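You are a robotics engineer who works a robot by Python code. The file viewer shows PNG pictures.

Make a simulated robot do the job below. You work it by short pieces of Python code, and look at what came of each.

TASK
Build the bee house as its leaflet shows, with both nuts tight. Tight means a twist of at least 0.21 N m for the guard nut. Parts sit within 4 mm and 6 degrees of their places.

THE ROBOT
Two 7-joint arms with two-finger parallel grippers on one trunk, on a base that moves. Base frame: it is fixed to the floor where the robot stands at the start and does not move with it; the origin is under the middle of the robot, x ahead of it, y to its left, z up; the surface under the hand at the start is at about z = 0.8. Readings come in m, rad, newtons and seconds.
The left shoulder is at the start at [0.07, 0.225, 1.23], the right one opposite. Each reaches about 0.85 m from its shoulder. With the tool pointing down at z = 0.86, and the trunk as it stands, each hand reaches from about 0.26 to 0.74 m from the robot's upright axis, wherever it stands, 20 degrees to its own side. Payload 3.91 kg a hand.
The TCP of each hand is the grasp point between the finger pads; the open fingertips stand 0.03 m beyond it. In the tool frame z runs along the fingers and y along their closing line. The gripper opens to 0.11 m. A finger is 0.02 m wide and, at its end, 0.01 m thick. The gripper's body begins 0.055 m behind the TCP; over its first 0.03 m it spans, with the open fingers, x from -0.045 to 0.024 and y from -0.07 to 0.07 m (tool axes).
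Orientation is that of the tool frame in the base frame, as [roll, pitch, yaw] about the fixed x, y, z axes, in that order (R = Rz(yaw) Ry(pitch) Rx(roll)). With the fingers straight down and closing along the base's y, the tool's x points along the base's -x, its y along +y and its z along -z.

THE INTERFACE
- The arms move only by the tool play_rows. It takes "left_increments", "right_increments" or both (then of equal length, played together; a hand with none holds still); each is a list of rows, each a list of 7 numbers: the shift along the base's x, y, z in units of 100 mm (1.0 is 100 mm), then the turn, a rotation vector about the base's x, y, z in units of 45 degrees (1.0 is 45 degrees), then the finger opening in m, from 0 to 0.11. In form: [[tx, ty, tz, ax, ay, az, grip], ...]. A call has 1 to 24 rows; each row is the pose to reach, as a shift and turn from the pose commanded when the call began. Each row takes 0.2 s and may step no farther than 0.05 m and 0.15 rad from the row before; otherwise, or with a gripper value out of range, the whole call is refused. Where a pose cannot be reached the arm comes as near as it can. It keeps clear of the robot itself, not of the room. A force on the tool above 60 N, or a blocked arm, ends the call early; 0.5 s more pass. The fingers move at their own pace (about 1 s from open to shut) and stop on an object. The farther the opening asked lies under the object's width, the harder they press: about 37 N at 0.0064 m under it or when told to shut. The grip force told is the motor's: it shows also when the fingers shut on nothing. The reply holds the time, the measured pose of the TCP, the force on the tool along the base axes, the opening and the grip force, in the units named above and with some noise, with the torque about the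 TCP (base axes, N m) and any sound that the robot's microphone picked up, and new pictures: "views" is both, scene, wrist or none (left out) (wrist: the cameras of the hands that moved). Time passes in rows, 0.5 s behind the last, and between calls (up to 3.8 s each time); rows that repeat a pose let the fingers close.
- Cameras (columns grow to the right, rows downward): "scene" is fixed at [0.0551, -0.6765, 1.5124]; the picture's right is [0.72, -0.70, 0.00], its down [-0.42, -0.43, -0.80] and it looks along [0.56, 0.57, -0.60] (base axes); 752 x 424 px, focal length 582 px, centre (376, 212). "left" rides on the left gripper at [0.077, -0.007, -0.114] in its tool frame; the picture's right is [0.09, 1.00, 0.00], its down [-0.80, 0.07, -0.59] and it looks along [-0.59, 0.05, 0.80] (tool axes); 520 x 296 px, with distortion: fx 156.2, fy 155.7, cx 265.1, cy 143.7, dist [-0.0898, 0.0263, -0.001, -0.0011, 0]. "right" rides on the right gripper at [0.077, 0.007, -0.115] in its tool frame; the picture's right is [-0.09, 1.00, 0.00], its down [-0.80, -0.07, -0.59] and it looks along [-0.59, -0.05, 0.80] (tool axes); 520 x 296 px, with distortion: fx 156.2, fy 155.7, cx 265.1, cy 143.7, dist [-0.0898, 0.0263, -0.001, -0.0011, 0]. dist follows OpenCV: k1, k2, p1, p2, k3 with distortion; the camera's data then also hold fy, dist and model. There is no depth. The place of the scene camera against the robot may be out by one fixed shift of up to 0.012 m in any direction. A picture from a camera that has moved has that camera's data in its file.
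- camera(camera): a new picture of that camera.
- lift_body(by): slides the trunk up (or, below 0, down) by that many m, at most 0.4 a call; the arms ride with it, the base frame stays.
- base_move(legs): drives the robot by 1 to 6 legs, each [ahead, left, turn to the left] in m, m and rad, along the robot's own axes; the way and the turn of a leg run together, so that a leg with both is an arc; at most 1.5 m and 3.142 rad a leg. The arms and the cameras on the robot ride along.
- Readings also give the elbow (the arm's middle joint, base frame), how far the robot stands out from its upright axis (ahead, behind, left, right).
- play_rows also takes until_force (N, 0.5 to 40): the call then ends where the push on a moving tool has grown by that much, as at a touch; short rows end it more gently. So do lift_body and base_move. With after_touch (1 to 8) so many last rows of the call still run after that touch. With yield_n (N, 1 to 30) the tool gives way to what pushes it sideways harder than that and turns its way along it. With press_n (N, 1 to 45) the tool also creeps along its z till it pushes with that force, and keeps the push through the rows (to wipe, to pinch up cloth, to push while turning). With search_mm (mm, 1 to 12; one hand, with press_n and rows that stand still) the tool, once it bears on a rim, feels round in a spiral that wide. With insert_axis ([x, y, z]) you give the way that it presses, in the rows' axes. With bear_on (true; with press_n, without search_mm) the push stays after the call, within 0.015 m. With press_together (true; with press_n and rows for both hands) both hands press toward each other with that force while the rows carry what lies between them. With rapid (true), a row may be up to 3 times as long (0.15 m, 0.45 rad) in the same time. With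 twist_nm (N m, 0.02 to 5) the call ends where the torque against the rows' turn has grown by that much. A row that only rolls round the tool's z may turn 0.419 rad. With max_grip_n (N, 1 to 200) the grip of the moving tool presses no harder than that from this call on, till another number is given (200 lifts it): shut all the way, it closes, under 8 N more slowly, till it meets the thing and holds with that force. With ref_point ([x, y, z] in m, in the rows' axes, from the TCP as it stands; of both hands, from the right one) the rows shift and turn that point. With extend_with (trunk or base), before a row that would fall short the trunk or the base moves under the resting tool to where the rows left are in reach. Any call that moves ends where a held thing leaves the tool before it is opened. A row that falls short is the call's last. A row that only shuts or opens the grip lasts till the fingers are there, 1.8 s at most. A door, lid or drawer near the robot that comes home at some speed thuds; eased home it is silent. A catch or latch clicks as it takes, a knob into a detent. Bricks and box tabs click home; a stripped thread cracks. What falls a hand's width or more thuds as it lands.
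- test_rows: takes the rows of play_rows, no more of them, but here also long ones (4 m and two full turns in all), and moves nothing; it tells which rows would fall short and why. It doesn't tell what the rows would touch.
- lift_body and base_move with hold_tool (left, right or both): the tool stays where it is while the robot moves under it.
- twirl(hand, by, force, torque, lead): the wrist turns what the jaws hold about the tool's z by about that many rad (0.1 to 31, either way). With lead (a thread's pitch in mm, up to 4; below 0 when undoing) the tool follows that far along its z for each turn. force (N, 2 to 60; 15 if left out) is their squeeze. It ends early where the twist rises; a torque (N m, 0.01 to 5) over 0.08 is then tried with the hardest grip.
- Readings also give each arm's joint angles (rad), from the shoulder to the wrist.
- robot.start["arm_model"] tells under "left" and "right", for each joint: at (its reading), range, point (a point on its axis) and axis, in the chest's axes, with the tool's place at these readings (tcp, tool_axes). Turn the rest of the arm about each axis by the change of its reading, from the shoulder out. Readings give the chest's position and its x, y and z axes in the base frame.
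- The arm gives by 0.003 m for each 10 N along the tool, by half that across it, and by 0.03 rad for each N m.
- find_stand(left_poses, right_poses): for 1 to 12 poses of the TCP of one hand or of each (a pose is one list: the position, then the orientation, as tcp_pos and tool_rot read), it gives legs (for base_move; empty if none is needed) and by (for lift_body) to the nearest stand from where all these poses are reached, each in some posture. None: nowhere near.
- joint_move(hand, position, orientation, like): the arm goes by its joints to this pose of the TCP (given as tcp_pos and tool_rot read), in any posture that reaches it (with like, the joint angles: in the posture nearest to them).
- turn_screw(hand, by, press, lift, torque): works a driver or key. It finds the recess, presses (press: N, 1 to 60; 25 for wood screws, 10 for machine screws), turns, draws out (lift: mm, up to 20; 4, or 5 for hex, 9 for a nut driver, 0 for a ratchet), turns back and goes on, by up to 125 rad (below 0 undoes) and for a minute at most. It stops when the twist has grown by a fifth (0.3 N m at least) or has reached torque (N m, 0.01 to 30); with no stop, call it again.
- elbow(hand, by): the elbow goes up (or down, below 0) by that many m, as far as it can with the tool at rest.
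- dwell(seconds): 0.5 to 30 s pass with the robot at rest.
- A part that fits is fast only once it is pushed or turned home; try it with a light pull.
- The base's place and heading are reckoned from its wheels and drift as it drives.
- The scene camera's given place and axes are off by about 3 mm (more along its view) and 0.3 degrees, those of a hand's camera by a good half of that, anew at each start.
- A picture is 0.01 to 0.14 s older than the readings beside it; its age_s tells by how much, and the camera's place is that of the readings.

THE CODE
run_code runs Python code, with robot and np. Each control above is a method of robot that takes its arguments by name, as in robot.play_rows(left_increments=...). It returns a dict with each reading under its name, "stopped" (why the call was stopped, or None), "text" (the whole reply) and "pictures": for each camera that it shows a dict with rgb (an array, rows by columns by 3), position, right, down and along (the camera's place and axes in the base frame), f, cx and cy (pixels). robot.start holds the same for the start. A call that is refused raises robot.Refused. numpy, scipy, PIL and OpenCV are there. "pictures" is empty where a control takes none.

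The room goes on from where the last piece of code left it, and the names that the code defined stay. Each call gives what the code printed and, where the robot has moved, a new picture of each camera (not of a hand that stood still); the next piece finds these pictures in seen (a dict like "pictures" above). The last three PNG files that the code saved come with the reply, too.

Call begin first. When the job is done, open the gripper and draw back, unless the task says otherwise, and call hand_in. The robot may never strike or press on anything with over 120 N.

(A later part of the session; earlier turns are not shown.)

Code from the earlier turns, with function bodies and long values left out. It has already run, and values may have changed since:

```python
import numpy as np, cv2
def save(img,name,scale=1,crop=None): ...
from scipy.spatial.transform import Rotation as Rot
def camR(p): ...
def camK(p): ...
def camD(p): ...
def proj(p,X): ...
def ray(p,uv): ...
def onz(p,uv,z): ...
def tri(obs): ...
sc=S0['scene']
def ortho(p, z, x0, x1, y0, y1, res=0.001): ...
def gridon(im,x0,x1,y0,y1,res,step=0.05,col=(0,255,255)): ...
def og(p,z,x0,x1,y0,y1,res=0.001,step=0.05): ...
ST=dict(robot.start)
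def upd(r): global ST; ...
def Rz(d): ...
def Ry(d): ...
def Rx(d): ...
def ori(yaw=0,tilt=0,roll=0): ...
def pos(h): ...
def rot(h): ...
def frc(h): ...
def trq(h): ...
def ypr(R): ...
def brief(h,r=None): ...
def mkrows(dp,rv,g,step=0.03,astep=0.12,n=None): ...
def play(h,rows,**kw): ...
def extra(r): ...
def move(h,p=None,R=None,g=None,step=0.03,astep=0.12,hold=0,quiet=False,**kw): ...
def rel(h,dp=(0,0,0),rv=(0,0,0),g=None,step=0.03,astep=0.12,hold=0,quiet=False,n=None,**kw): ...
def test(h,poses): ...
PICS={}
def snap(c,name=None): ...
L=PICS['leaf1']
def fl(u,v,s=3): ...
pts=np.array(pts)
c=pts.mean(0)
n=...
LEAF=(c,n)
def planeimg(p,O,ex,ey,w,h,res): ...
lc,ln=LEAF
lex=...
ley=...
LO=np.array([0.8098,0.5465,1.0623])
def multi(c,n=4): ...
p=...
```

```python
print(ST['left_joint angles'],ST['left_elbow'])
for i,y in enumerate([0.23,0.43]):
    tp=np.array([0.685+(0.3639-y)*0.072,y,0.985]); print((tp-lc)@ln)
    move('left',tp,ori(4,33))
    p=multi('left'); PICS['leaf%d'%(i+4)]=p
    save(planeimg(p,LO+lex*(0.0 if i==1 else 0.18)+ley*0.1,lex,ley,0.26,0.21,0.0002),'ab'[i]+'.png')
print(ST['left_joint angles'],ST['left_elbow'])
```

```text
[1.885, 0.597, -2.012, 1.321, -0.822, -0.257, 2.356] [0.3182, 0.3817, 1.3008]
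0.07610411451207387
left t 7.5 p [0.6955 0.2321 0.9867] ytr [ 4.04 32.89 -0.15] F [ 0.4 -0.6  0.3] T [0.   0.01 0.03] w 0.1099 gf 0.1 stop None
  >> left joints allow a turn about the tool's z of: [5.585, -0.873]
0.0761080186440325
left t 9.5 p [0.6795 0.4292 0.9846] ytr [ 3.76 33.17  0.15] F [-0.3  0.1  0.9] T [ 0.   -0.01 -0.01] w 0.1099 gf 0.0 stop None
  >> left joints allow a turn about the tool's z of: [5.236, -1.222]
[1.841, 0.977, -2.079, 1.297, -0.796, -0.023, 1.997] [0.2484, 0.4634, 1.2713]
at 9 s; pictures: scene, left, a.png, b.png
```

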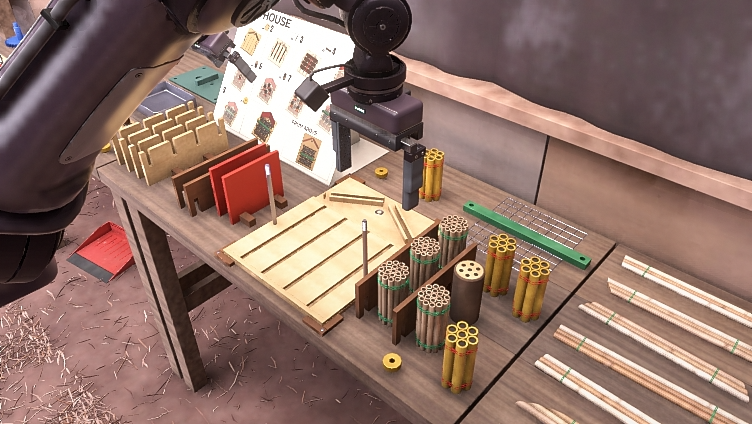

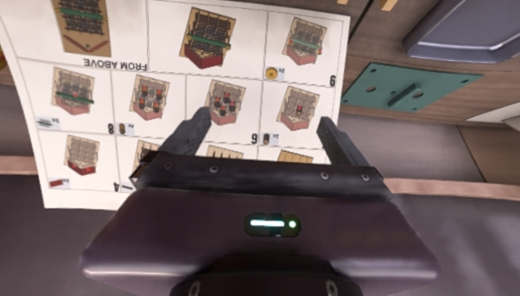

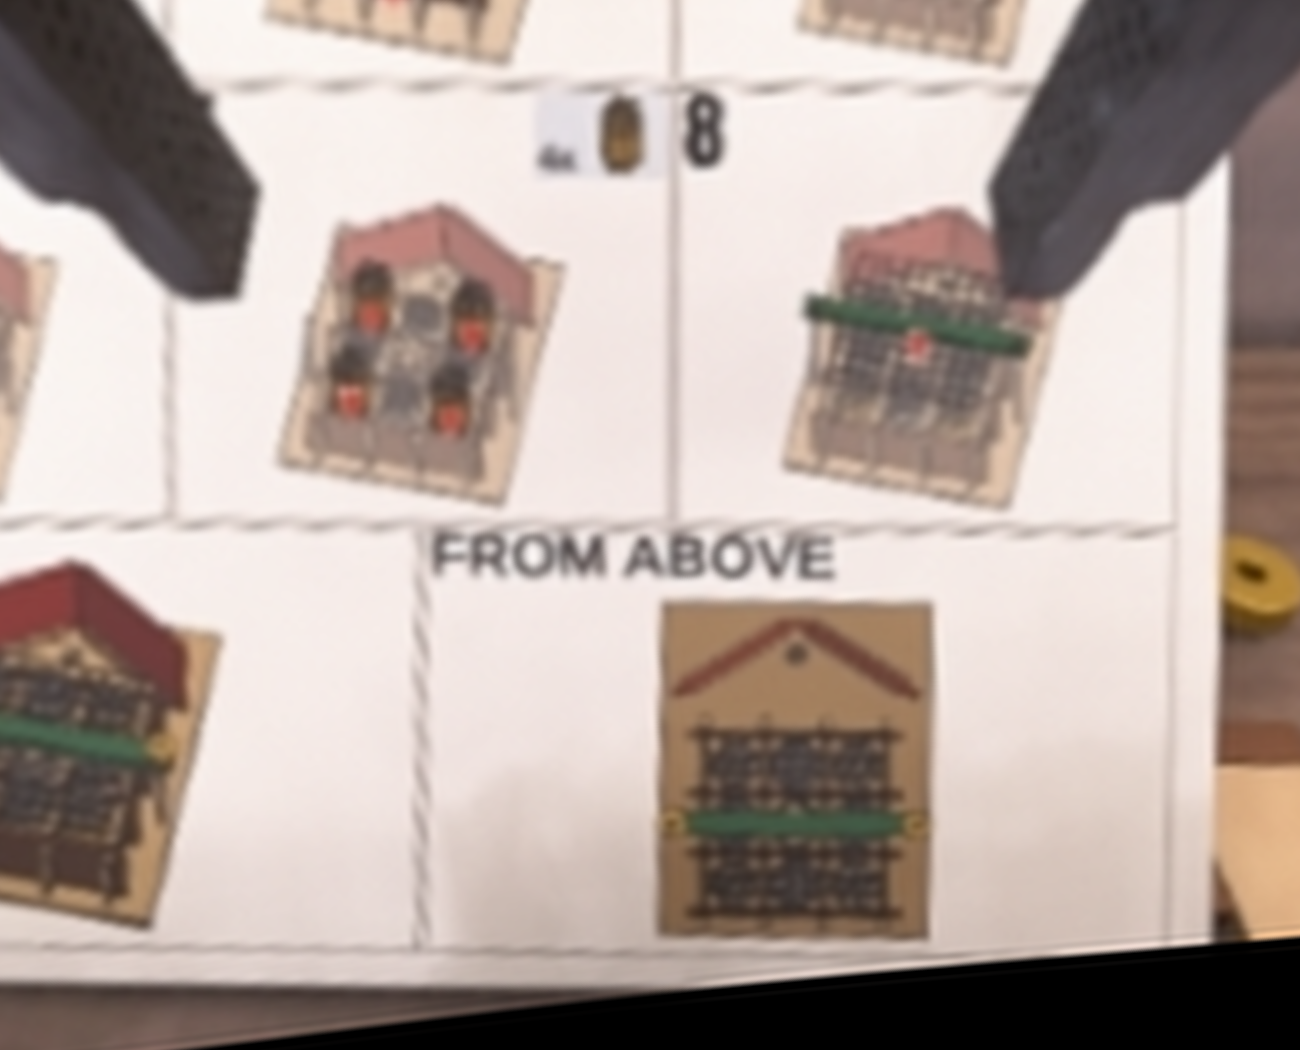

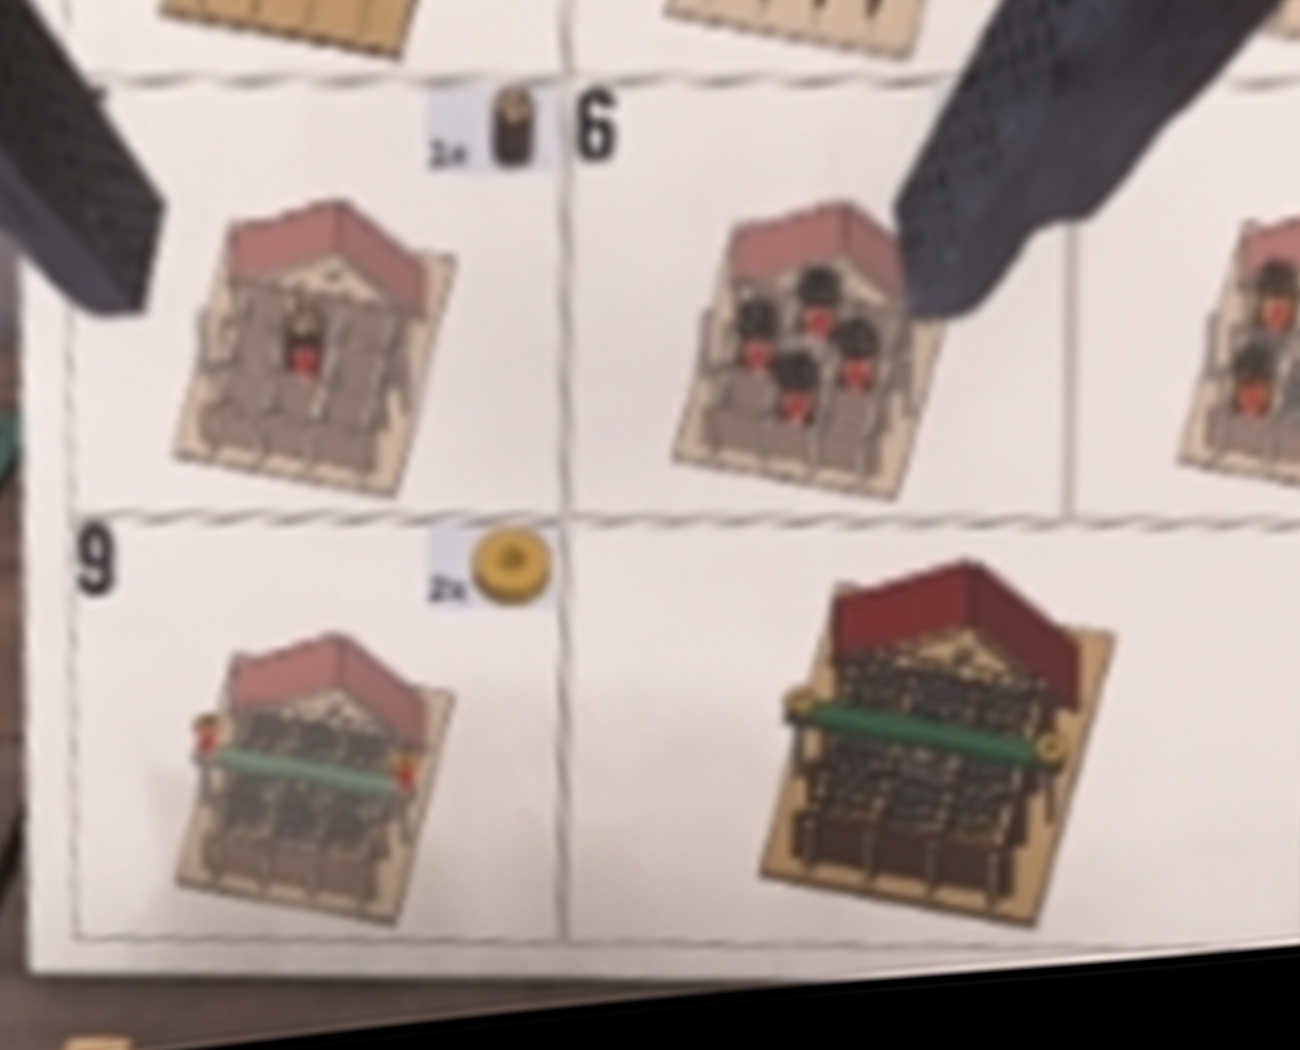

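```python
move('left',[0.56,0.43,1.03],ori(4,0))
PICS['L1']=multi('left',3)
move('left',[0.56,0.27,1.03],ori(4,0))
PICS['L2']=multi('left',3)
move('left',[0.56,0.10,1.03],ori(4,0))
PICS['L3']=multi('left',3)
for i in range(3):
    save(PICS['L%d'%(i+1)]['rgb'][:170,60:470][::-1,::-1],'abc'[i]+'.png',4)
print(ST['left_joint angles'],ST['left_elbow'])
```

```text
left t 11.5 p [0.5591 0.4293 1.0288] ytr [ 4.16 -0.17 -0.03] F [ 0.1  0.  -0.2] T [0.   0.   0.02] w 0.1099 gf 0.1 stop None
  >> left joints allow a turn about the tool's z of: [4.887, -1.047]
left t 13.3 p [0.5606 0.2695 1.0296] ytr [ 4.16 -0.17 -0.03] F [-0.7 -0.1  0.5] T [-0.02 -0.01  0.01] w 0.1099 gf 0.1 stop None
  >> left joints allow a turn about the tool's z of: [5.411, -0.698]
left t 15.2 p [0.5612 0.0994 1.0315] ytr [3.76 0.06 0.26] F [-0.1  0.   0.6] T [ 0.02 -0.01  0.01] w 0.1099 gf 0.1 stop None
  >> left joints allow a turn about the tool's z of: [5.934, -0.349]
[2.018, 0.278, -2.046, 1.381, -1.321, 0.469, 2.695] [0.3402, 0.2931, 1.3491]
at 15 s; pictures: scene, left, a.png, b.png, c.png
```

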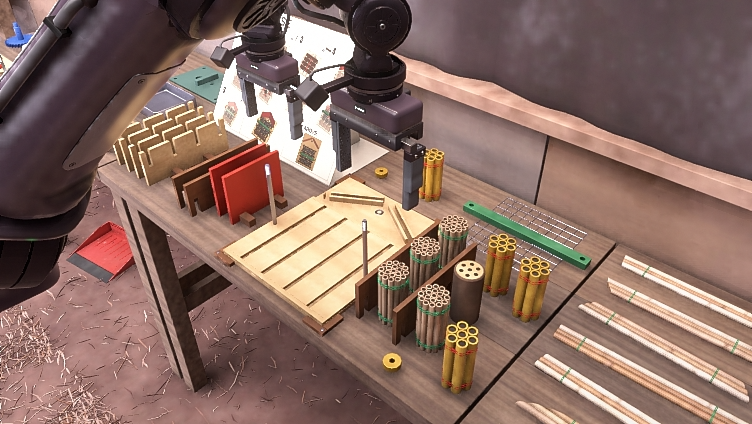

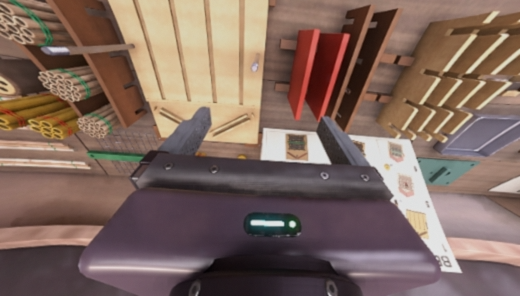

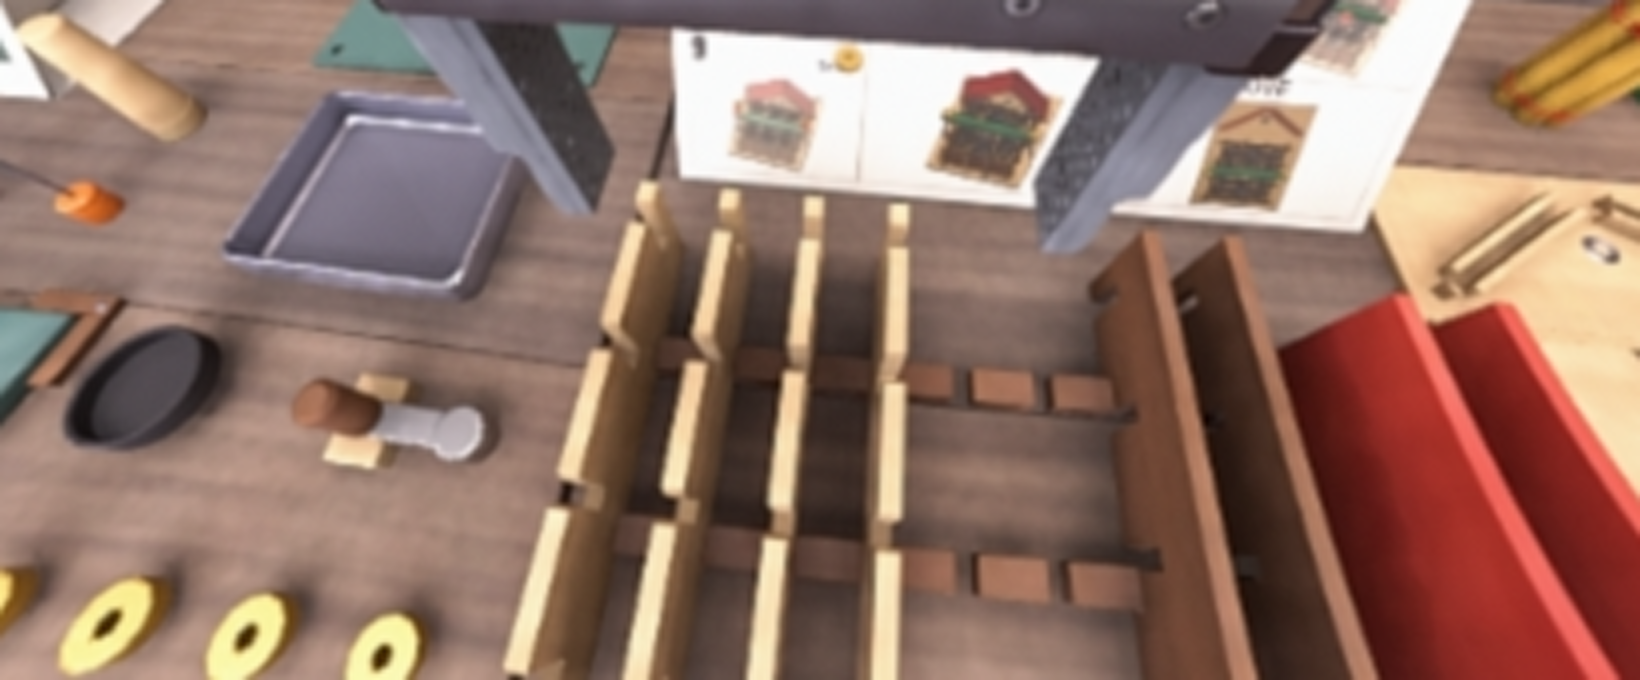

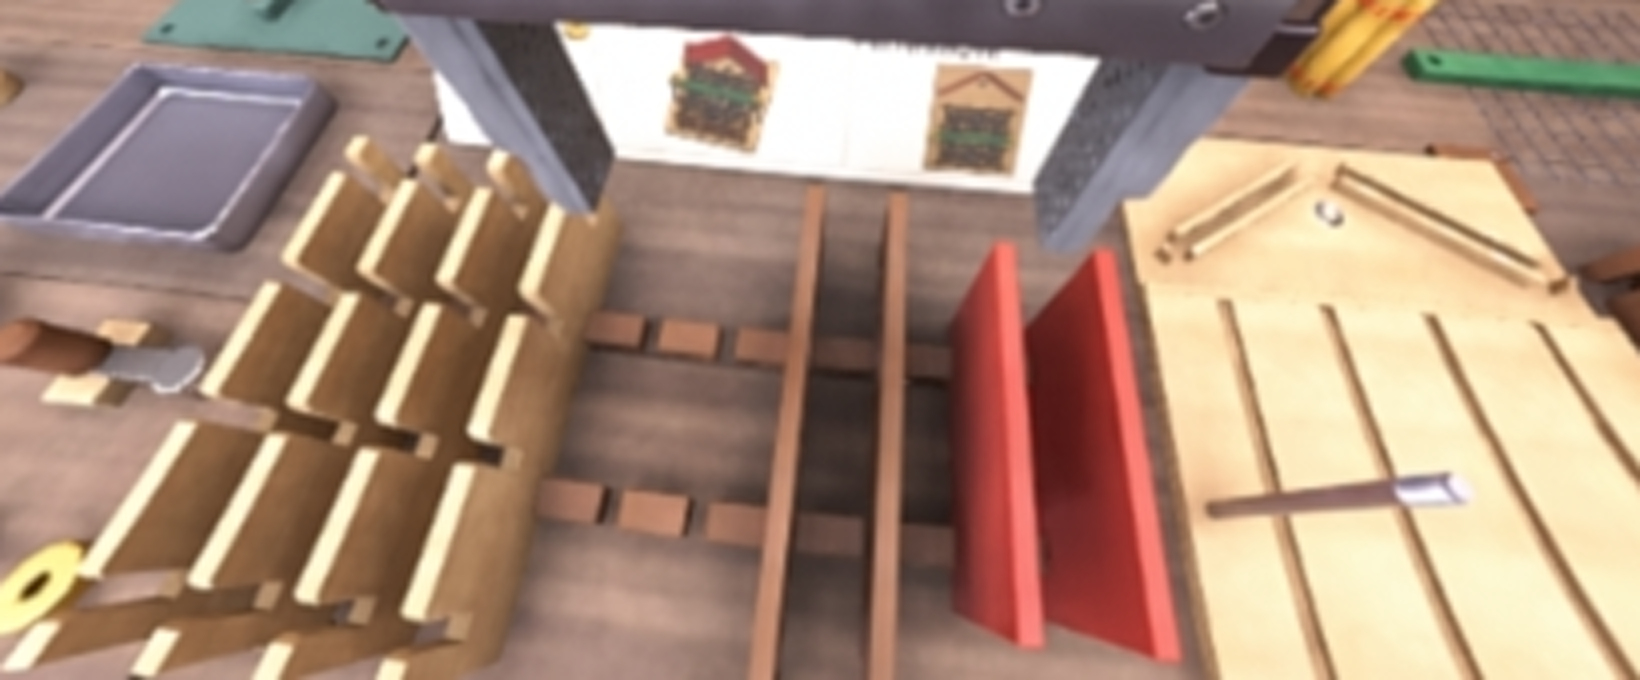

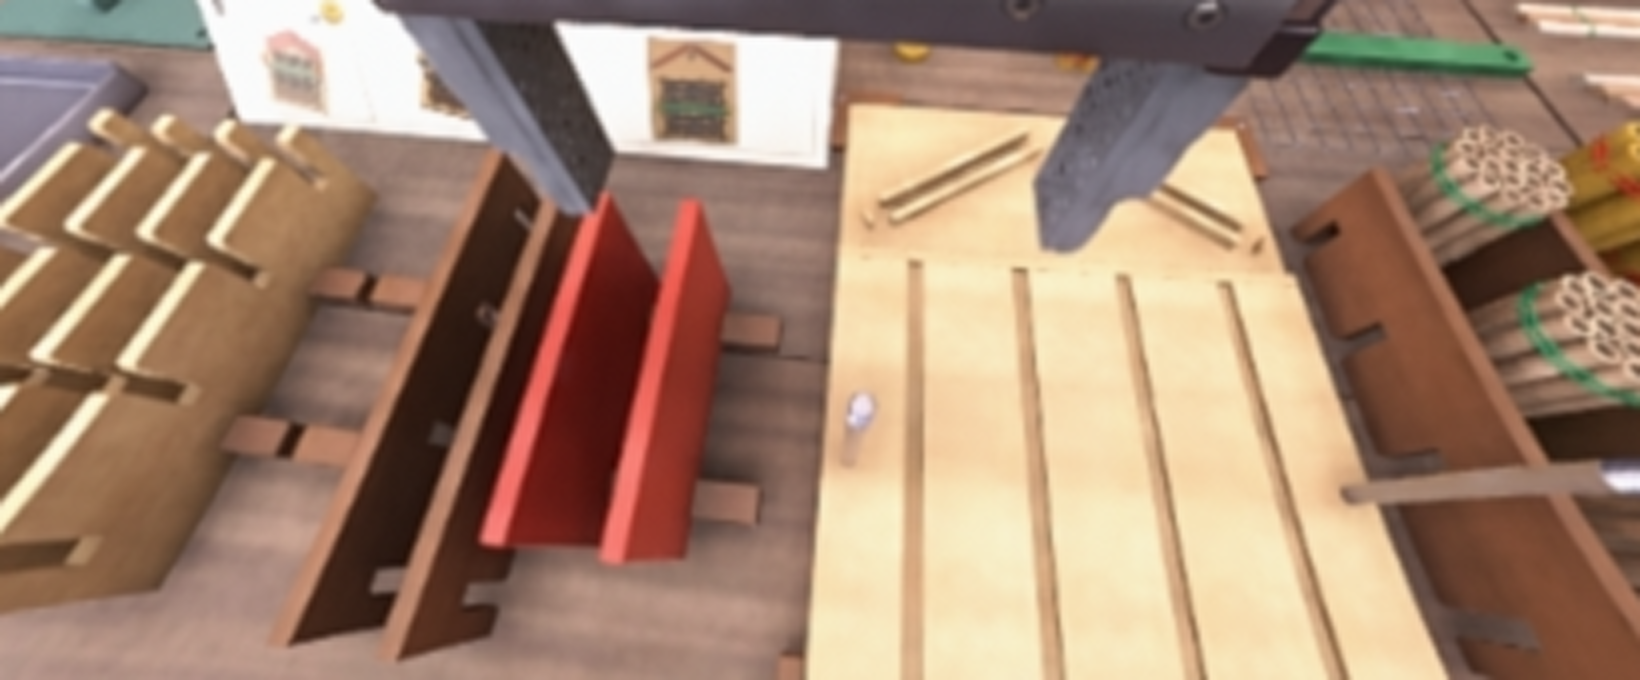

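```python
ps=[]
for i in range(6):
    r=robot.camera(camera='left'); p=r['pictures']['left']; ps.append(p)
    if i==0: print(r['text'], r.keys())
    print(r.get('t'),r.get('left_tcp_pos'),r.get('left_tool_rot'),p['position'],p['right'],p['along'],p['age_s'])
print(np.std([q['rgb'].astype(float) for q in ps],0).mean())
for k in ['L1','L2','L3','leaf1','leaf2']:
    p=PICS[k]; print(p['R'].T@(p['position']-p['tcp']), (camR(p)@p['R']).ravel())
for i in range(4):
    r=upd(robot.dwell(seconds=0.5)); brief('left')
print(r['text'])
```

```text
taken dict_keys(['stopped', 'text', 'taken', 'pictures'])
None None None [0.483  0.0853 1.1472] [-0.1523  0.9883  0.0061] [ 0.589   0.0957 -0.8024] 0.044
None None None [0.483  0.0853 1.1472] [-0.1523  0.9883  0.0061] [ 0.589   0.0957 -0.8024] 0.044
None None None [0.483  0.0853 1.1472] [-0.1523  0.9883  0.0061] [ 0.589   0.0957 -0.8024] 0.044
None None None [0.483  0.0853 1.1472] [-0.1523  0.9883  0.0061] [ 0.589   0.0957 -0.8024] 0.044
None None None [0.483  0.0853 1.1472] [-0.1523  0.9883  0.0061] [ 0.589   0.0957 -0.8024] 0.044
None None None [0.483  0.0853 1.1472] [-0.1523  0.9883  0.0061] [ 0.589   0.0957 -0.8024] 0.044
3.6066324902913616
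[ 0.0776 -0.0057 -0.1152] [ 0.0878  0.9962  0.0001 -0.8021  0.0707 -0.593  -0.5906  0.0519  0.8053]
[ 0.0794 -0.0073 -0.1144] [ 0.0884  0.996   0.0003 -0.8006  0.0712 -0.5949 -0.5927  0.0523  0.8038]
[ 0.0788 -0.0084 -0.1158] [ 0.0872  0.9962 -0.0016 -0.8003  0.0692 -0.5956 -0.5932  0.0532  0.8032]
[ 0.0775 -0.0061 -0.1159] [ 0.089   0.996  -0.0007 -0.8     0.0711 -0.5957 -0.5934  0.0536  0.8031]
[ 0.0794 -0.0056 -0.1173] [ 0.087   0.9962  0.0031 -0.8004  0.0717 -0.5951 -0.5932  0.0494  0.8037]
left t 15.7 p [0.5605 0.0967 1.0321] ytr [3.64 0.11 0.32] F [-0.1  0.2 -0.5] T [-0.04  0.01  0.05] w 0.1099 gf 0.1 stop None
left t 16.2 p [0.5606 0.0969 1.0322] ytr [3.64 0.11 0.32] F [-0.5  0.1 -1. ] T [ 0.   -0.01  0.  ] w 0.1099 gf 0.0 stop None
left t 16.7 p [0.5606 0.0969 1.0322] ytr [3.64 0.11 0.32] F [1.1 0.1 0.4] T [ 0.   -0.01  0.01] w 0.1099 gf 0.1 stop None
left t 17.2 p [0.5606 0.0969 1.0322] ytr [3.64 0.11 0.32] F [ 0.1  0.1 -0.1] T [0.   0.01 0.  ] w 0.1099 gf 0.0 stop None
t: 17.2
left_tcp_pos: [0.5606, 0.0969, 1.0322]
left_tool_rot: [3.136, 0.002, -3.078]
left_contact_force: [0.1, 0.1, -0.1]
left_mean force: [-0.11, 0.08, 0.01]
left_ft_torque: [0.0, 0.01, 0.0]
left_grip_width: 0.1099
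left_grasp_force: 0.0
left_joint angles: [2.018, 0.278, -2.046, 1.381, -1.321, 0.469, 2.695]
left_elbow: [0.3403, 0.2922, 1.3455]
right_tcp_pos: [0.4849, -0.2372, 1.1064]
right_tool_rot: [-3.141, -0.001, -3.137]
right_contact_force: [0.0, 0.3, 0.0]
right_mean force: [-0.02, 0.36, 0.37]
right_ft_torque: [0.02, -0.02, -0.01]
right_grip_width: 0.1099
right_grasp_force: 0.1
right_joint angles: [-0.536, 2.531, 0.62, 1.861, -1.126, 0.686, 2.578]
right_elbow: [0.2131, -0.3862, 1.4374]
trunk travel left (down, up): [-0.725, 0.215]
robot x, y, heading: [-0.004, 0.0036, 0.001]
stands out: [0.61, 0.265, 0.374, 0.461]
chest position: [0.0129, 0.0056, 1.2289]
chest axes: [[1.0, 0.0005, -0.0098], [-0.0006, 1.0, -0.0041], [0.0098, 0.0042, 0.9999]]
at 17 s; pictures: scene
```

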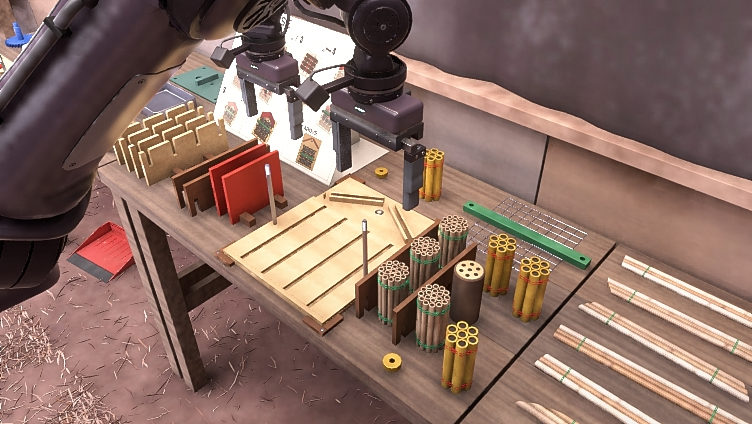

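```python
def relcam(c):
    p=snap(c); print(c,p['R'].T@(p['position']-p['tcp']), (camR(p)@p['R']).ravel())
relcam('left'); relcam('right')
r=rel('left',(0,0.05,0),views='wrist'); p=r['pictures']['left']; print(rot('left').T@(p['position']-pos('left')))
relcam('left')
for i in range(3):
    upd(robot.dwell(seconds=0.5)); brief('left'); relcam('left')
r=rel('left',(0,0.0,0.0),views='wrist'); relcam('left')
r=rel('left',(0.0,-0.05,0.0),views='wrist',hold=4); relcam('left')
for i in range(2):
    upd(robot.dwell(seconds=0.5)); brief('left'); relcam('left')
```

```text
left [ 0.078  -0.0064 -0.1151] [ 0.0888  0.996  -0.0009 -0.8008  0.0708 -0.5946 -0.5923  0.0535  0.8039]
right [ 0.0802  0.0054 -0.1139] [-0.0888  0.9961 -0.0003 -0.801  -0.0715 -0.5944 -0.592  -0.0526  0.8041]
left t 18.1 p [0.5592 0.1498 1.0313] ytr [3.7  0.11 0.21] F [ 0.  -0.4 -0.7] T [-0.04 -0.02  0.01] w 0.1099 gf 0.1 stop None
  >> left joints allow a turn about the tool's z of: [5.76, -0.349]
[ 0.0784 -0.005  -0.1153]
left [ 0.0784 -0.005  -0.1153] [ 0.0866  0.9963  0.     -0.8007  0.0696 -0.5951 -0.5928  0.0516  0.8037]
left t 18.6 p [0.5596 0.1502 1.0301] ytr [3.7  0.11 0.21] F [-0.9  0.1  0.2] T [-0.04 -0.01  0.04] w 0.1099 gf 0.0 stop None
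left [ 0.0778 -0.0076 -0.116 ] [ 0.0866  0.9963 -0.0016 -0.8008  0.0687 -0.5951 -0.5927  0.0528  0.8037]
left t 19.1 p [0.5597 0.1497 1.0301] ytr [3.76 0.11 0.55] F [ 0.5 -0.3 -0.3] T [ 0.    0.05 -0.04] w 0.1099 gf 0.1 stop None
left [ 0.0779 -0.0068 -0.1159] [ 0.0854  0.9963  0.0041 -0.8008  0.0711 -0.5946 -0.5928  0.0474  0.804 ]
left t 19.6 p [0.5597 0.1497 1.0301] ytr [3.76 0.11 0.55] F [-0.7 -0.4  0. ] T [-0.02  0.   -0.02] w 0.1099 gf 0.2 stop None
left [ 0.0779 -0.0068 -0.116 ] [ 0.0855  0.9964  0.0042 -0.8008  0.0712 -0.5947 -0.5928  0.0474  0.804 ]
left t 20.4 p [0.5598 0.1514 1.0318] ytr [3.76 0.11 0.55] F [-0.9  0.3 -0.2] T [0.03 0.   0.06] w 0.1099 gf 0.1 stop None
  >> left joints allow a turn about the tool's z of: [5.76, -0.349]
left [ 0.0771 -0.0061 -0.1167] [ 0.0866  0.9962  0.0034 -0.8005  0.0717 -0.595  -0.5931  0.0488  0.8038]
left t 21.8 p [0.5594 0.1011 1.0314] ytr [3.76 0.11 0.55] F [0.6 0.5 0. ] T [-0.02 -0.01  0.01] w 0.1099 gf 0.1 stop None
  >> left joints allow a turn about the tool's z of: [5.934, -0.349]
left [ 0.0785 -0.0065 -0.1161] [ 0.087   0.9962  0.0028 -0.8009  0.0715 -0.5944 -0.5923  0.0495  0.8041]
left t 22.3 p [0.5593 0.1016 1.0314] ytr [3.76 0.11 0.55] F [ 0.4  0.1 -0.4] T [0.01 0.   0.  ] w 0.1099 gf 0.0 stop None
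left [ 0.0782 -0.0064 -0.1164] [ 0.0859  0.9963  0.0031 -0.8013  0.0708 -0.5941 -0.5922  0.0485  0.8044]
left t 22.8 p [0.5593 0.1016 1.0314] ytr [3.76 0.11 0.55] F [-0.1  0.7  0.6] T [0.02 0.03 0.01] w 0.1099 gf 0.0 stop None
left [ 0.0782 -0.0064 -0.1164] [ 0.0858  0.9963  0.003  -0.8013  0.0707 -0.5941 -0.5922  0.0485  0.8044]
at 23 s; pictures: scene, left
```

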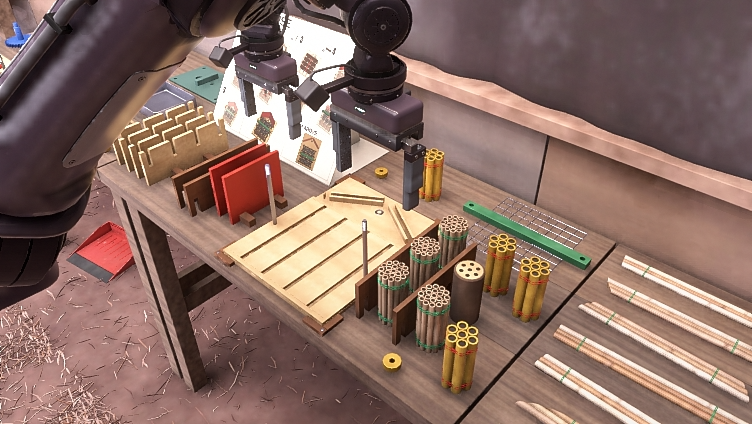

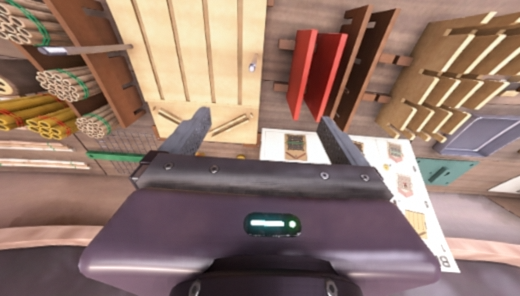

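```python
def cf(U,V): return (469.5-(U+.5)/4,169.5-(V+.5)/4)
L1,L2,L3=PICS['L1'],PICS['L2'],PICS['L3']
for n,obs in dict(
 posttop=[(L2,cf(1466,490)),(L3,cf(862,402))],
 postbase=[(L2,cf(1214,509)),(L3,cf(849,460))],
 red2far=[(L1,cf(1400,297)),(L2,cf(1005,243)),(L3,cf(605,194))],
 red1far=[(L1,cf(1505,306)),(L2,cf(1104,252)),(L3,cf(690,201))],
 red1near=[(L2,cf(1168,658)),(L3,cf(612,562))],
 red2near=[(L2,cf(1032,646)),(L3,cf(492,545))],
 sh2far=[(L1,cf(1152,233)),(L2,cf(817,187)),(L3,cf(497,153))],
 sh1far=[(L1,cf(1232,238)),(L2,cf(899,194))],
 up1far=[(L1,cf(899,206)),(L3,cf(291,127))],
 up4far=[(L1,cf(648,184)),(L2,cf(357,138)),(L3,cf(103,113))],
 gr1far=[(L2,cf(1225,301)),(L3,cf(915,261))],
 gr2far=[(L2,cf(1328,307)),(L3,cf(1019,269))],
 gr3far=[(L2,cf(1429,315)),(L3,cf(1123,276))],
 gr4far=[(L2,cf(1538,325)),(L3,cf(1224,283))],
 eye=[(L1,cf(1601,249)),(L2,cf(1328,212))],
 block=[(L1,cf(973,371)),(L2,cf(663,320))],
 ).items():
    print(n,*tri(obs))
```

```text
posttop [0.5205 0.0791 0.9497] [array([0.2, 0.6]), array([ 0.1, -0.5])]
postbase [0.5207 0.0779 0.815 ] [array([-0. , -0.2]), array([-0. ,  0.2])]
red2far [0.5957 0.1978 0.9076] [array([-0.2,  0.3]), array([ 0.2, -0.2]), array([-0.1, -0.1])]
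red1far [0.5967 0.1588 0.9105] [array([-0.3,  0.2]), array([0.4, 0. ]), array([-0.1, -0.2])]
red1near [0.4685 0.1503 0.9101] [array([-0.1, -0.4]), array([-0.1,  0.4])]
red2near [0.4658 0.1901 0.9107] [array([-0. , -0.4]), array([-0.1,  0.3])]
sh2far [0.6268 0.2802 0.8743] [array([-0.1, -0.1]), array([ 0.1, -0.4]), array([-0.1,  0.5])]
sh1far [0.631  0.2401 0.8727] [array([-0.,  0.]), array([-0., -0.])]
up1far [0.6196 0.4014 0.8808] [array([-0. , -0.1]), array([-0.,  0.])]
up4far [0.6108 0.5206 0.8825] [array([ 0. , -0.1]), array([-0.1, -0.2]), array([-0. ,  0.2])]
gr1far [0.6238 0.0541 0.817 ] [array([0. , 0.4]), array([ 0. , -0.3])]
gr2far [ 0.6276 -0.0035  0.8174] [array([0. , 0.1]), array([-0. , -0.1])]
gr3far [ 0.6324 -0.0628  0.8144] [array([0. , 0.2]), array([-0. , -0.2])]
gr4far [ 0.635  -0.1192  0.8161] [array([0.1, 0.1]), array([-0. , -0.1])]
eye [ 0.6937 -0.0296  0.8082] [array([-0. ,  0.2]), array([ 0. , -0.2])]
block [0.567  0.3523 0.816 ] [array([-0. ,  0.1]), array([ 0. , -0.1])]
at 23 s; pictures: none, as the robot has not moved
```

```python
def settle(h=None,s=0.6):
    upd(robot.dwell(seconds=s))
def look(h,name=None,n=4,s=0.6):
    settle(h,s); p=multi(h,n); p['cam']=h; p['grip']=ST[h+'_grip_width']; p['q']=ST[h+'_joint angles']
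    if name: PICS[name]=p
    return p
move('right',[0.42,-0.45,1.12],ori(0,0))
print(ST['right_elbow'])
V=[([0.55,0.0,1.03],4,-10),([0.60,-0.06,1.01],4,0),([0.56,-0.04,1.02],-40,0),([0.54,-0.06,1.02],-86,0),([0.60,-0.02,1.02],-86,-12),([0.52,-0.06,1.02],-130,0),([0.52,-0.02,1.02],-176,0)]
test('left',[(p,ori(y,t)) for p,y,t in V])
```

```text
right t 25.5 p [ 0.419  -0.4521  1.1187] ytr [ 0.26 -0.06  0.03] F [-0.1  0.   0.1] T [0.03 0.   0.02] w 0.1099 gf 0.0 stop None
  >> right joints allow a turn about the tool's z of: [1.047, -5.061]
[0.1097, -0.4524, 1.4228]
left hand would fall short: row 2, 5, 6 (row 2: the arm would meet the robot's body; short by 0.007 m and 0.017 rad; another posture of the arm reaches the last pose; with extend_with the robot looks for a place from which the rows are in reach)
at 25 s; pictures: scene, right
```

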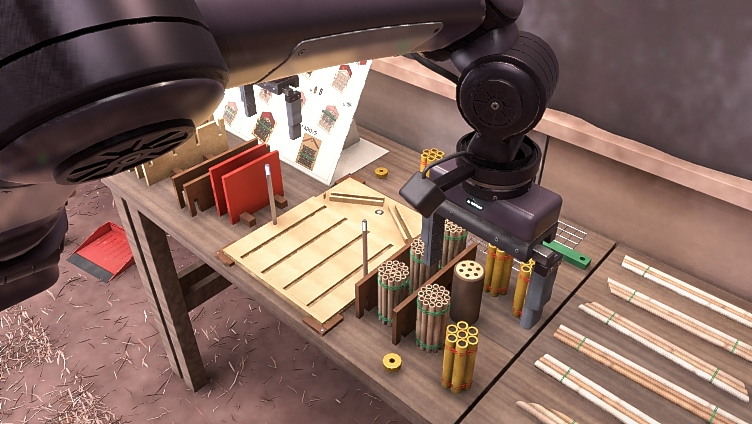

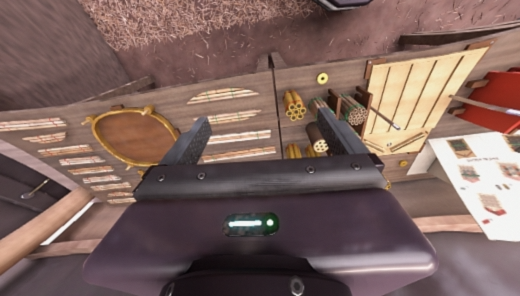

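```python
def eul(R): return list(Rot.from_matrix(R).as_euler('xyz'))
def P6(p,R): return [float(a) for a in list(p)+eul(R)]
for p,y,t in [([0.52,0.047,0.89],4,0),([0.52,-0.013,0.89],4,0),([0.525,-0.073,0.89],4,0),([0.53,-0.133,0.89],4,0),([0.53,-0.133,1.0],4,0),([0.43,-0.05,0.9],-86,0),([0.61,-0.035,0.9],-86,0),([0.51,0.52,0.88],4,0),([0.69,0.03,0.92],-26,0),([0.69,0.03,0.92],-56,0),([0.70,-0.09,0.92],-116,0)]:
    print(p,y,end=': '); test('left',[(p,ori(y,t))])
print(robot.find_stand(left_poses=[P6([0.53,-0.133,0.89],ori(4)),P6([0.53,-0.133,1.02],ori(4)),P6([0.51,0.52,0.88],ori(4))])['text'])
```

```text
[0.52, 0.047, 0.89] 4: every row is in reach
[0.52, -0.013, 0.89] 4: every row is in reach
[0.525, -0.073, 0.89] 4: every row is in reach
[0.53, -0.133, 0.89] 4: left hand would fall short: row 1 (row 1: the arm would meet the robot's body; short by 0.026 m and 0.0 rad; no clear posture reaches the last pose from here; it does with the base 0.1 m ahead and 0.0 to the left; it does with the tool turned by [-0.262, -0.017, 0.0] rad about the base axes; with extend_with the robot looks for a place from which the rows are in reach)
[0.53, -0.133, 1.0] 4: left hand would fall short: row 1 (row 1: the arm would meet the robot's body; short by 0.02 m and 0.0 rad; no clear posture reaches the last pose from here; it does with the base 0.0 m ahead and -0.1 to the left; it does with the tool turned by [-0.262, -0.017, 0.0] rad about the base axes; with extend_with the robot looks for a place from which the rows are in reach)
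[0.43, -0.05, 0.9] -86: every row is in reach
[0.61, -0.035, 0.9] -86: every row is in reach
[0.51, 0.52, 0.88] 4: every row is in reach
[0.69, 0.03, 0.92] -26: left hand would fall short: row 1 (row 1: joint 3 at its end (1 is at the shoulder); short by 0.048 m and 0.122 rad; another posture of the arm reaches the last pose; with extend_with the robot looks for a place from which the rows are in reach)
[0.69, 0.03, 0.92] -56: left hand would fall short: row 1 (row 1: joint 3 at its end (1 is at the shoulder); short by 0.05 m and 0.279 rad; another posture of the arm reaches the last pose; with extend_with the robot looks for a place from which the rows are in reach)
[0.7, -0.09, 0.92] -116: left hand would fall short: row 1 (row 1: joint 2, 3 at its end (1 is at the shoulder); short by 0.116 m and 0.908 rad; no clear posture reaches the last pose from here; it does with the base 0.2 m ahead and 0.0 to the left; with extend_with the robot looks for a place from which the rows are in reach)
legs: [[0.075, 0.0, 0.0]]
by: -0.1
at 25 s; pictures: scene
```

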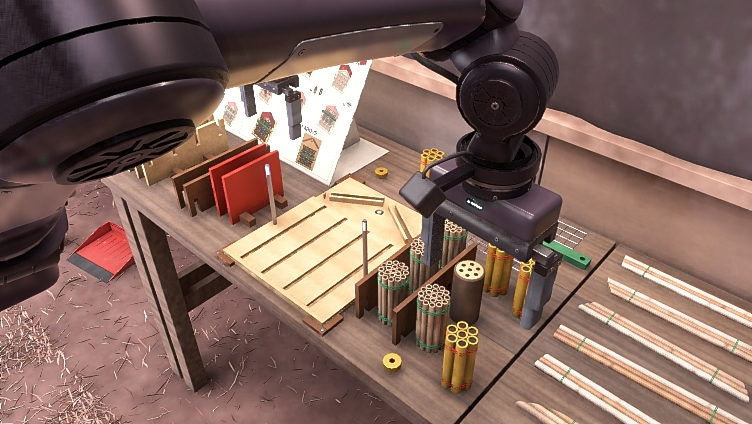

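```python
test('right',[([0.36,-0.30,1.10],ori(0,-30))])
move('right',[0.36,-0.30,1.10],ori(0,-30))
p=look('right','base1')
save(p['rgb'][::-1,::-1],'a.png',3)
```

```text
every row is in reach
right t 27.2 p [ 0.3573 -0.3009  1.1015] ytr [ -0.38 -29.56   0.15] F [ 0.2 -0.1 -0.5] T [ 0.   -0.01  0.03] w 0.1099 gf 0.0 stop None
  >> right joints allow a turn about the tool's z of: [0.0, 0.0]
at 28 s; pictures: scene, right, a.png
```

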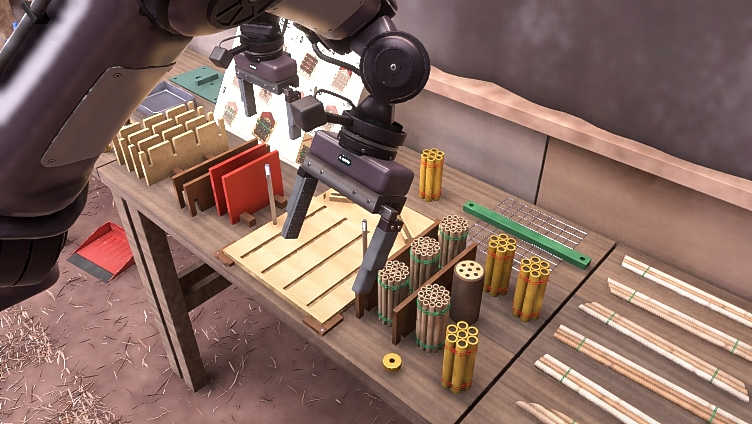

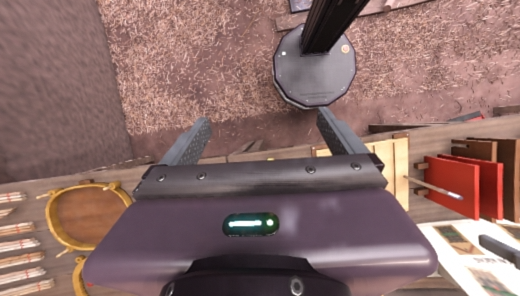

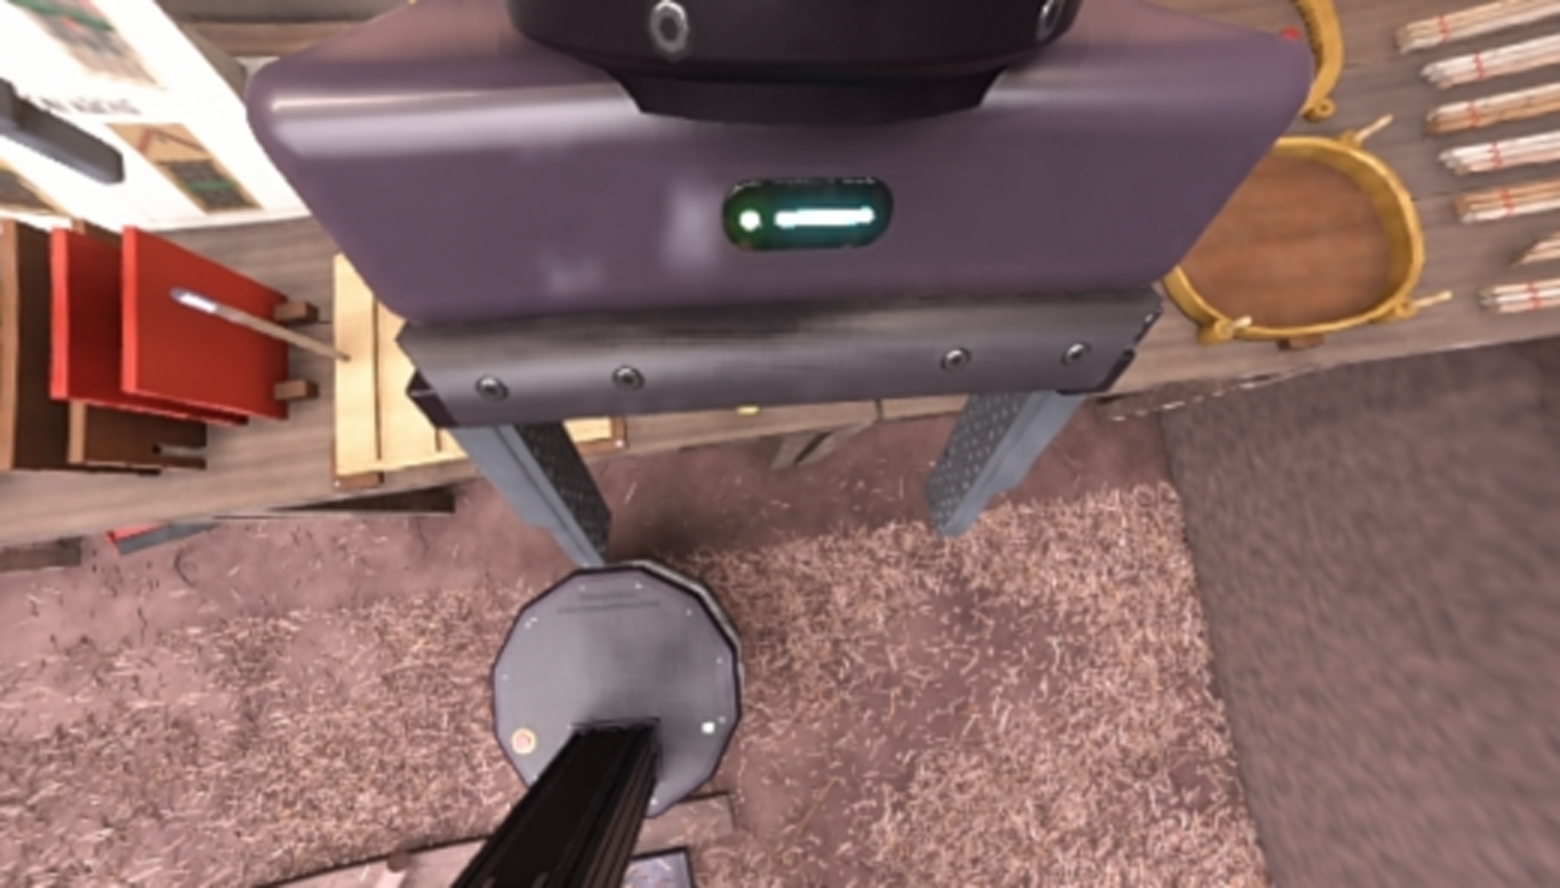

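```python
move('right',[0.40,-0.32,1.12],ori(0,0))
AM=robot.start['arm_model']
def rodr(a,t):
    K=np.array([[0,-a[2],a[1]],[a[2],0,-a[0]],[-a[1],a[0],0]]); return np.eye(3)+np.sin(t)*K+(1-np.cos(t))*K@K
def fk(h,q):
    m=AM[h]; R=np.eye(3); t=np.zeros(3); pts=[]; axs=[]
    for i in range(7):
        a=np.array(m['axis'][i]); a=a/np.linalg.norm(a); c=np.array(m['point'][i])
        pts.append(R@c+t); axs.append(R@a)
        Ri=rodr(a,q[i]-m['at'][i]); t=R@(c-Ri@c)+t; R=R@Ri
    return R@np.array(m['tcp'])+t, R@np.array(m['tool_axes']).T, np.array(pts), np.array(axs)
def chest(): return np.array(ST['chest position']), np.array(ST['chest axes']).T
for h in('left','right'):
    p,R,_,_=fk(h,ST[h+'_joint angles']); c,C=chest(); print(h,C@p+c-pos(h),np.degrees(Rot.from_matrix(C@R@rot(h).T).as_rotvec()))
def ik(h,p,R,q0,iters=150):
    rg=np.array(AM[h]['range']); q=np.array(q0,float); mid=rg.mean(1); hw=(rg[:,1]-rg[:,0])/2
    for it in range(iters):
        pp,RR,pts,axs=fk(h,q)
        e=np.r_[p-pp,0.3*Rot.from_matrix(R@RR.T).as_rotvec()]
        J=np.vstack([np.cross(axs,pp-pts).T,0.3*axs.T])
        Ji=J.T@np.linalg.inv(J@J.T+1e-4*np.eye(6))
        mg=np.minimum(q-rg[:,0],rg[:,1]-q)
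        g=-np.sign(q-mid)*np.exp(-mg/0.2)*0.15*(it<iters-20)
        dq=Ji@e+(np.eye(7)-np.linalg.pinv(J)@J)@g
        dq*=min(1,0.3/max(1e-9,np.abs(dq).max()))
        q=np.clip(q+dq,rg[:,0],rg[:,1])
    return q,np.linalg.norm(e),np.minimum(q-rg[:,0],rg[:,1]-q),pts[3]
def evalstand(h,poses,bx,by,bz,bh=0,q0=None,verbose=True):
    c=np.array([bx,by,0])+Rz(bh)@np.array([0.0165,0.001,0])+[0,0,bz]; C=Rz(bh)@Ry(0.55); out=[]
    for p,R in poses:
        q,e,mg,el=ik(h,C.T@(np.array(p)-c),C.T@R,ST[h+'_joint angles'] if q0 is None else q0,80)
        out.append(mg.min() if e<1e-3 else -e)
        if verbose: print(p,np.round(ypr(R)),'err %.4f'%e,'q',np.round(q,2),'margin %.2f j%d'%(mg.min(),mg.argmin()+1),'elbow',np.round(C@el+c,2))
    return np.round(out,2)
LP=[([0.51,0.52,0.88],ori(4)),([0.51,0.52,1.03],ori(4)),([0.52,0.047,0.89],ori(4)),([0.53,-0.133,0.89],ori(4)),([0.53,-0.133,1.05],ori(4)),([0.43,-0.05,0.9],ori(-86)),([0.61,-0.035,0.9],ori(-86)),([0.69,0.03,0.92],ori(-56)),([0.70,-0.09,0.92],ori(-116))]
for bx,by,bz in [(0,0,1.23),(0.1,0,1.23),(0.1,-0.08,1.23),(0.15,-0.05,1.23),(0.2,-0.05,1.23),(0.15,-0.05,1.13),(0.15,-0.05,1.33),(0.15,-0.12,1.23),(0.2,-0.12,1.33),(0.1,-0.12,1.13)]:
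    print(bx,by,bz,evalstand('left',LP,bx,by,bz,verbose=False))
```

```text
right t 29.4 p [ 0.403  -0.3191  1.1211] ytr [-0.21 -0.17 -0.32] F [-0.8  0.2 -0.7] T [-0.03  0.01 -0.01] w 0.1099 gf 0.1 stop None
  >> right joints allow a turn about the tool's z of: [0.524, -5.411]
left [-0.0094 -0.0046  0.0065] [ 0.2442 -0.576  -0.0982]
right [-0.0111 -0.0043  0.003 ] [ 0.2549 -0.585   0.0427]
0 0 1.23 [ 0.28  0.03  0.21 -0.02 -0.01  0.39  0.08 -0.17 -0.22]
0.1 0 1.23 [ 0.21 -0.07 -0.01 -0.   -0.04  0.38  0.37  0.34 -0.04]
0.1 -0.08 1.23 [ 0.23 -0.05  0.08 -0.01 -0.05  0.4   0.4   0.35  0.24]
0.15 -0.05 1.23 [ 0.19 -0.15 -0.02 -0.06 -0.1   0.34  0.42  0.37  0.28]
0.2 -0.05 1.23 [ 0.21  0.34 -0.06 -0.11 -0.16  0.23  0.43  0.39  0.37]
0.15 -0.05 1.13 [-0.06 -0.22 -0.05 -0.1  -0.09  0.23  0.42  0.35  0.28]
0.15 -0.05 1.33 [ 0.52  0.01  0.12  0.02 -0.08  0.4   0.43  0.41  0.23]
0.15 -0.12 1.23 [ 0.2  -0.12  0.07 -0.05 -0.1   0.18  0.4   0.35  0.38]
0.2 -0.12 1.33 [ 0.57  0.06  0.19 -0.02 -0.13  0.31  0.43  0.41  0.42]
0.1 -0.12 1.13 [-0.   -0.15  0.08 -0.04 -0.02  0.21  0.37  0.29  0.3 ]
at 29 s; pictures: scene, right
```

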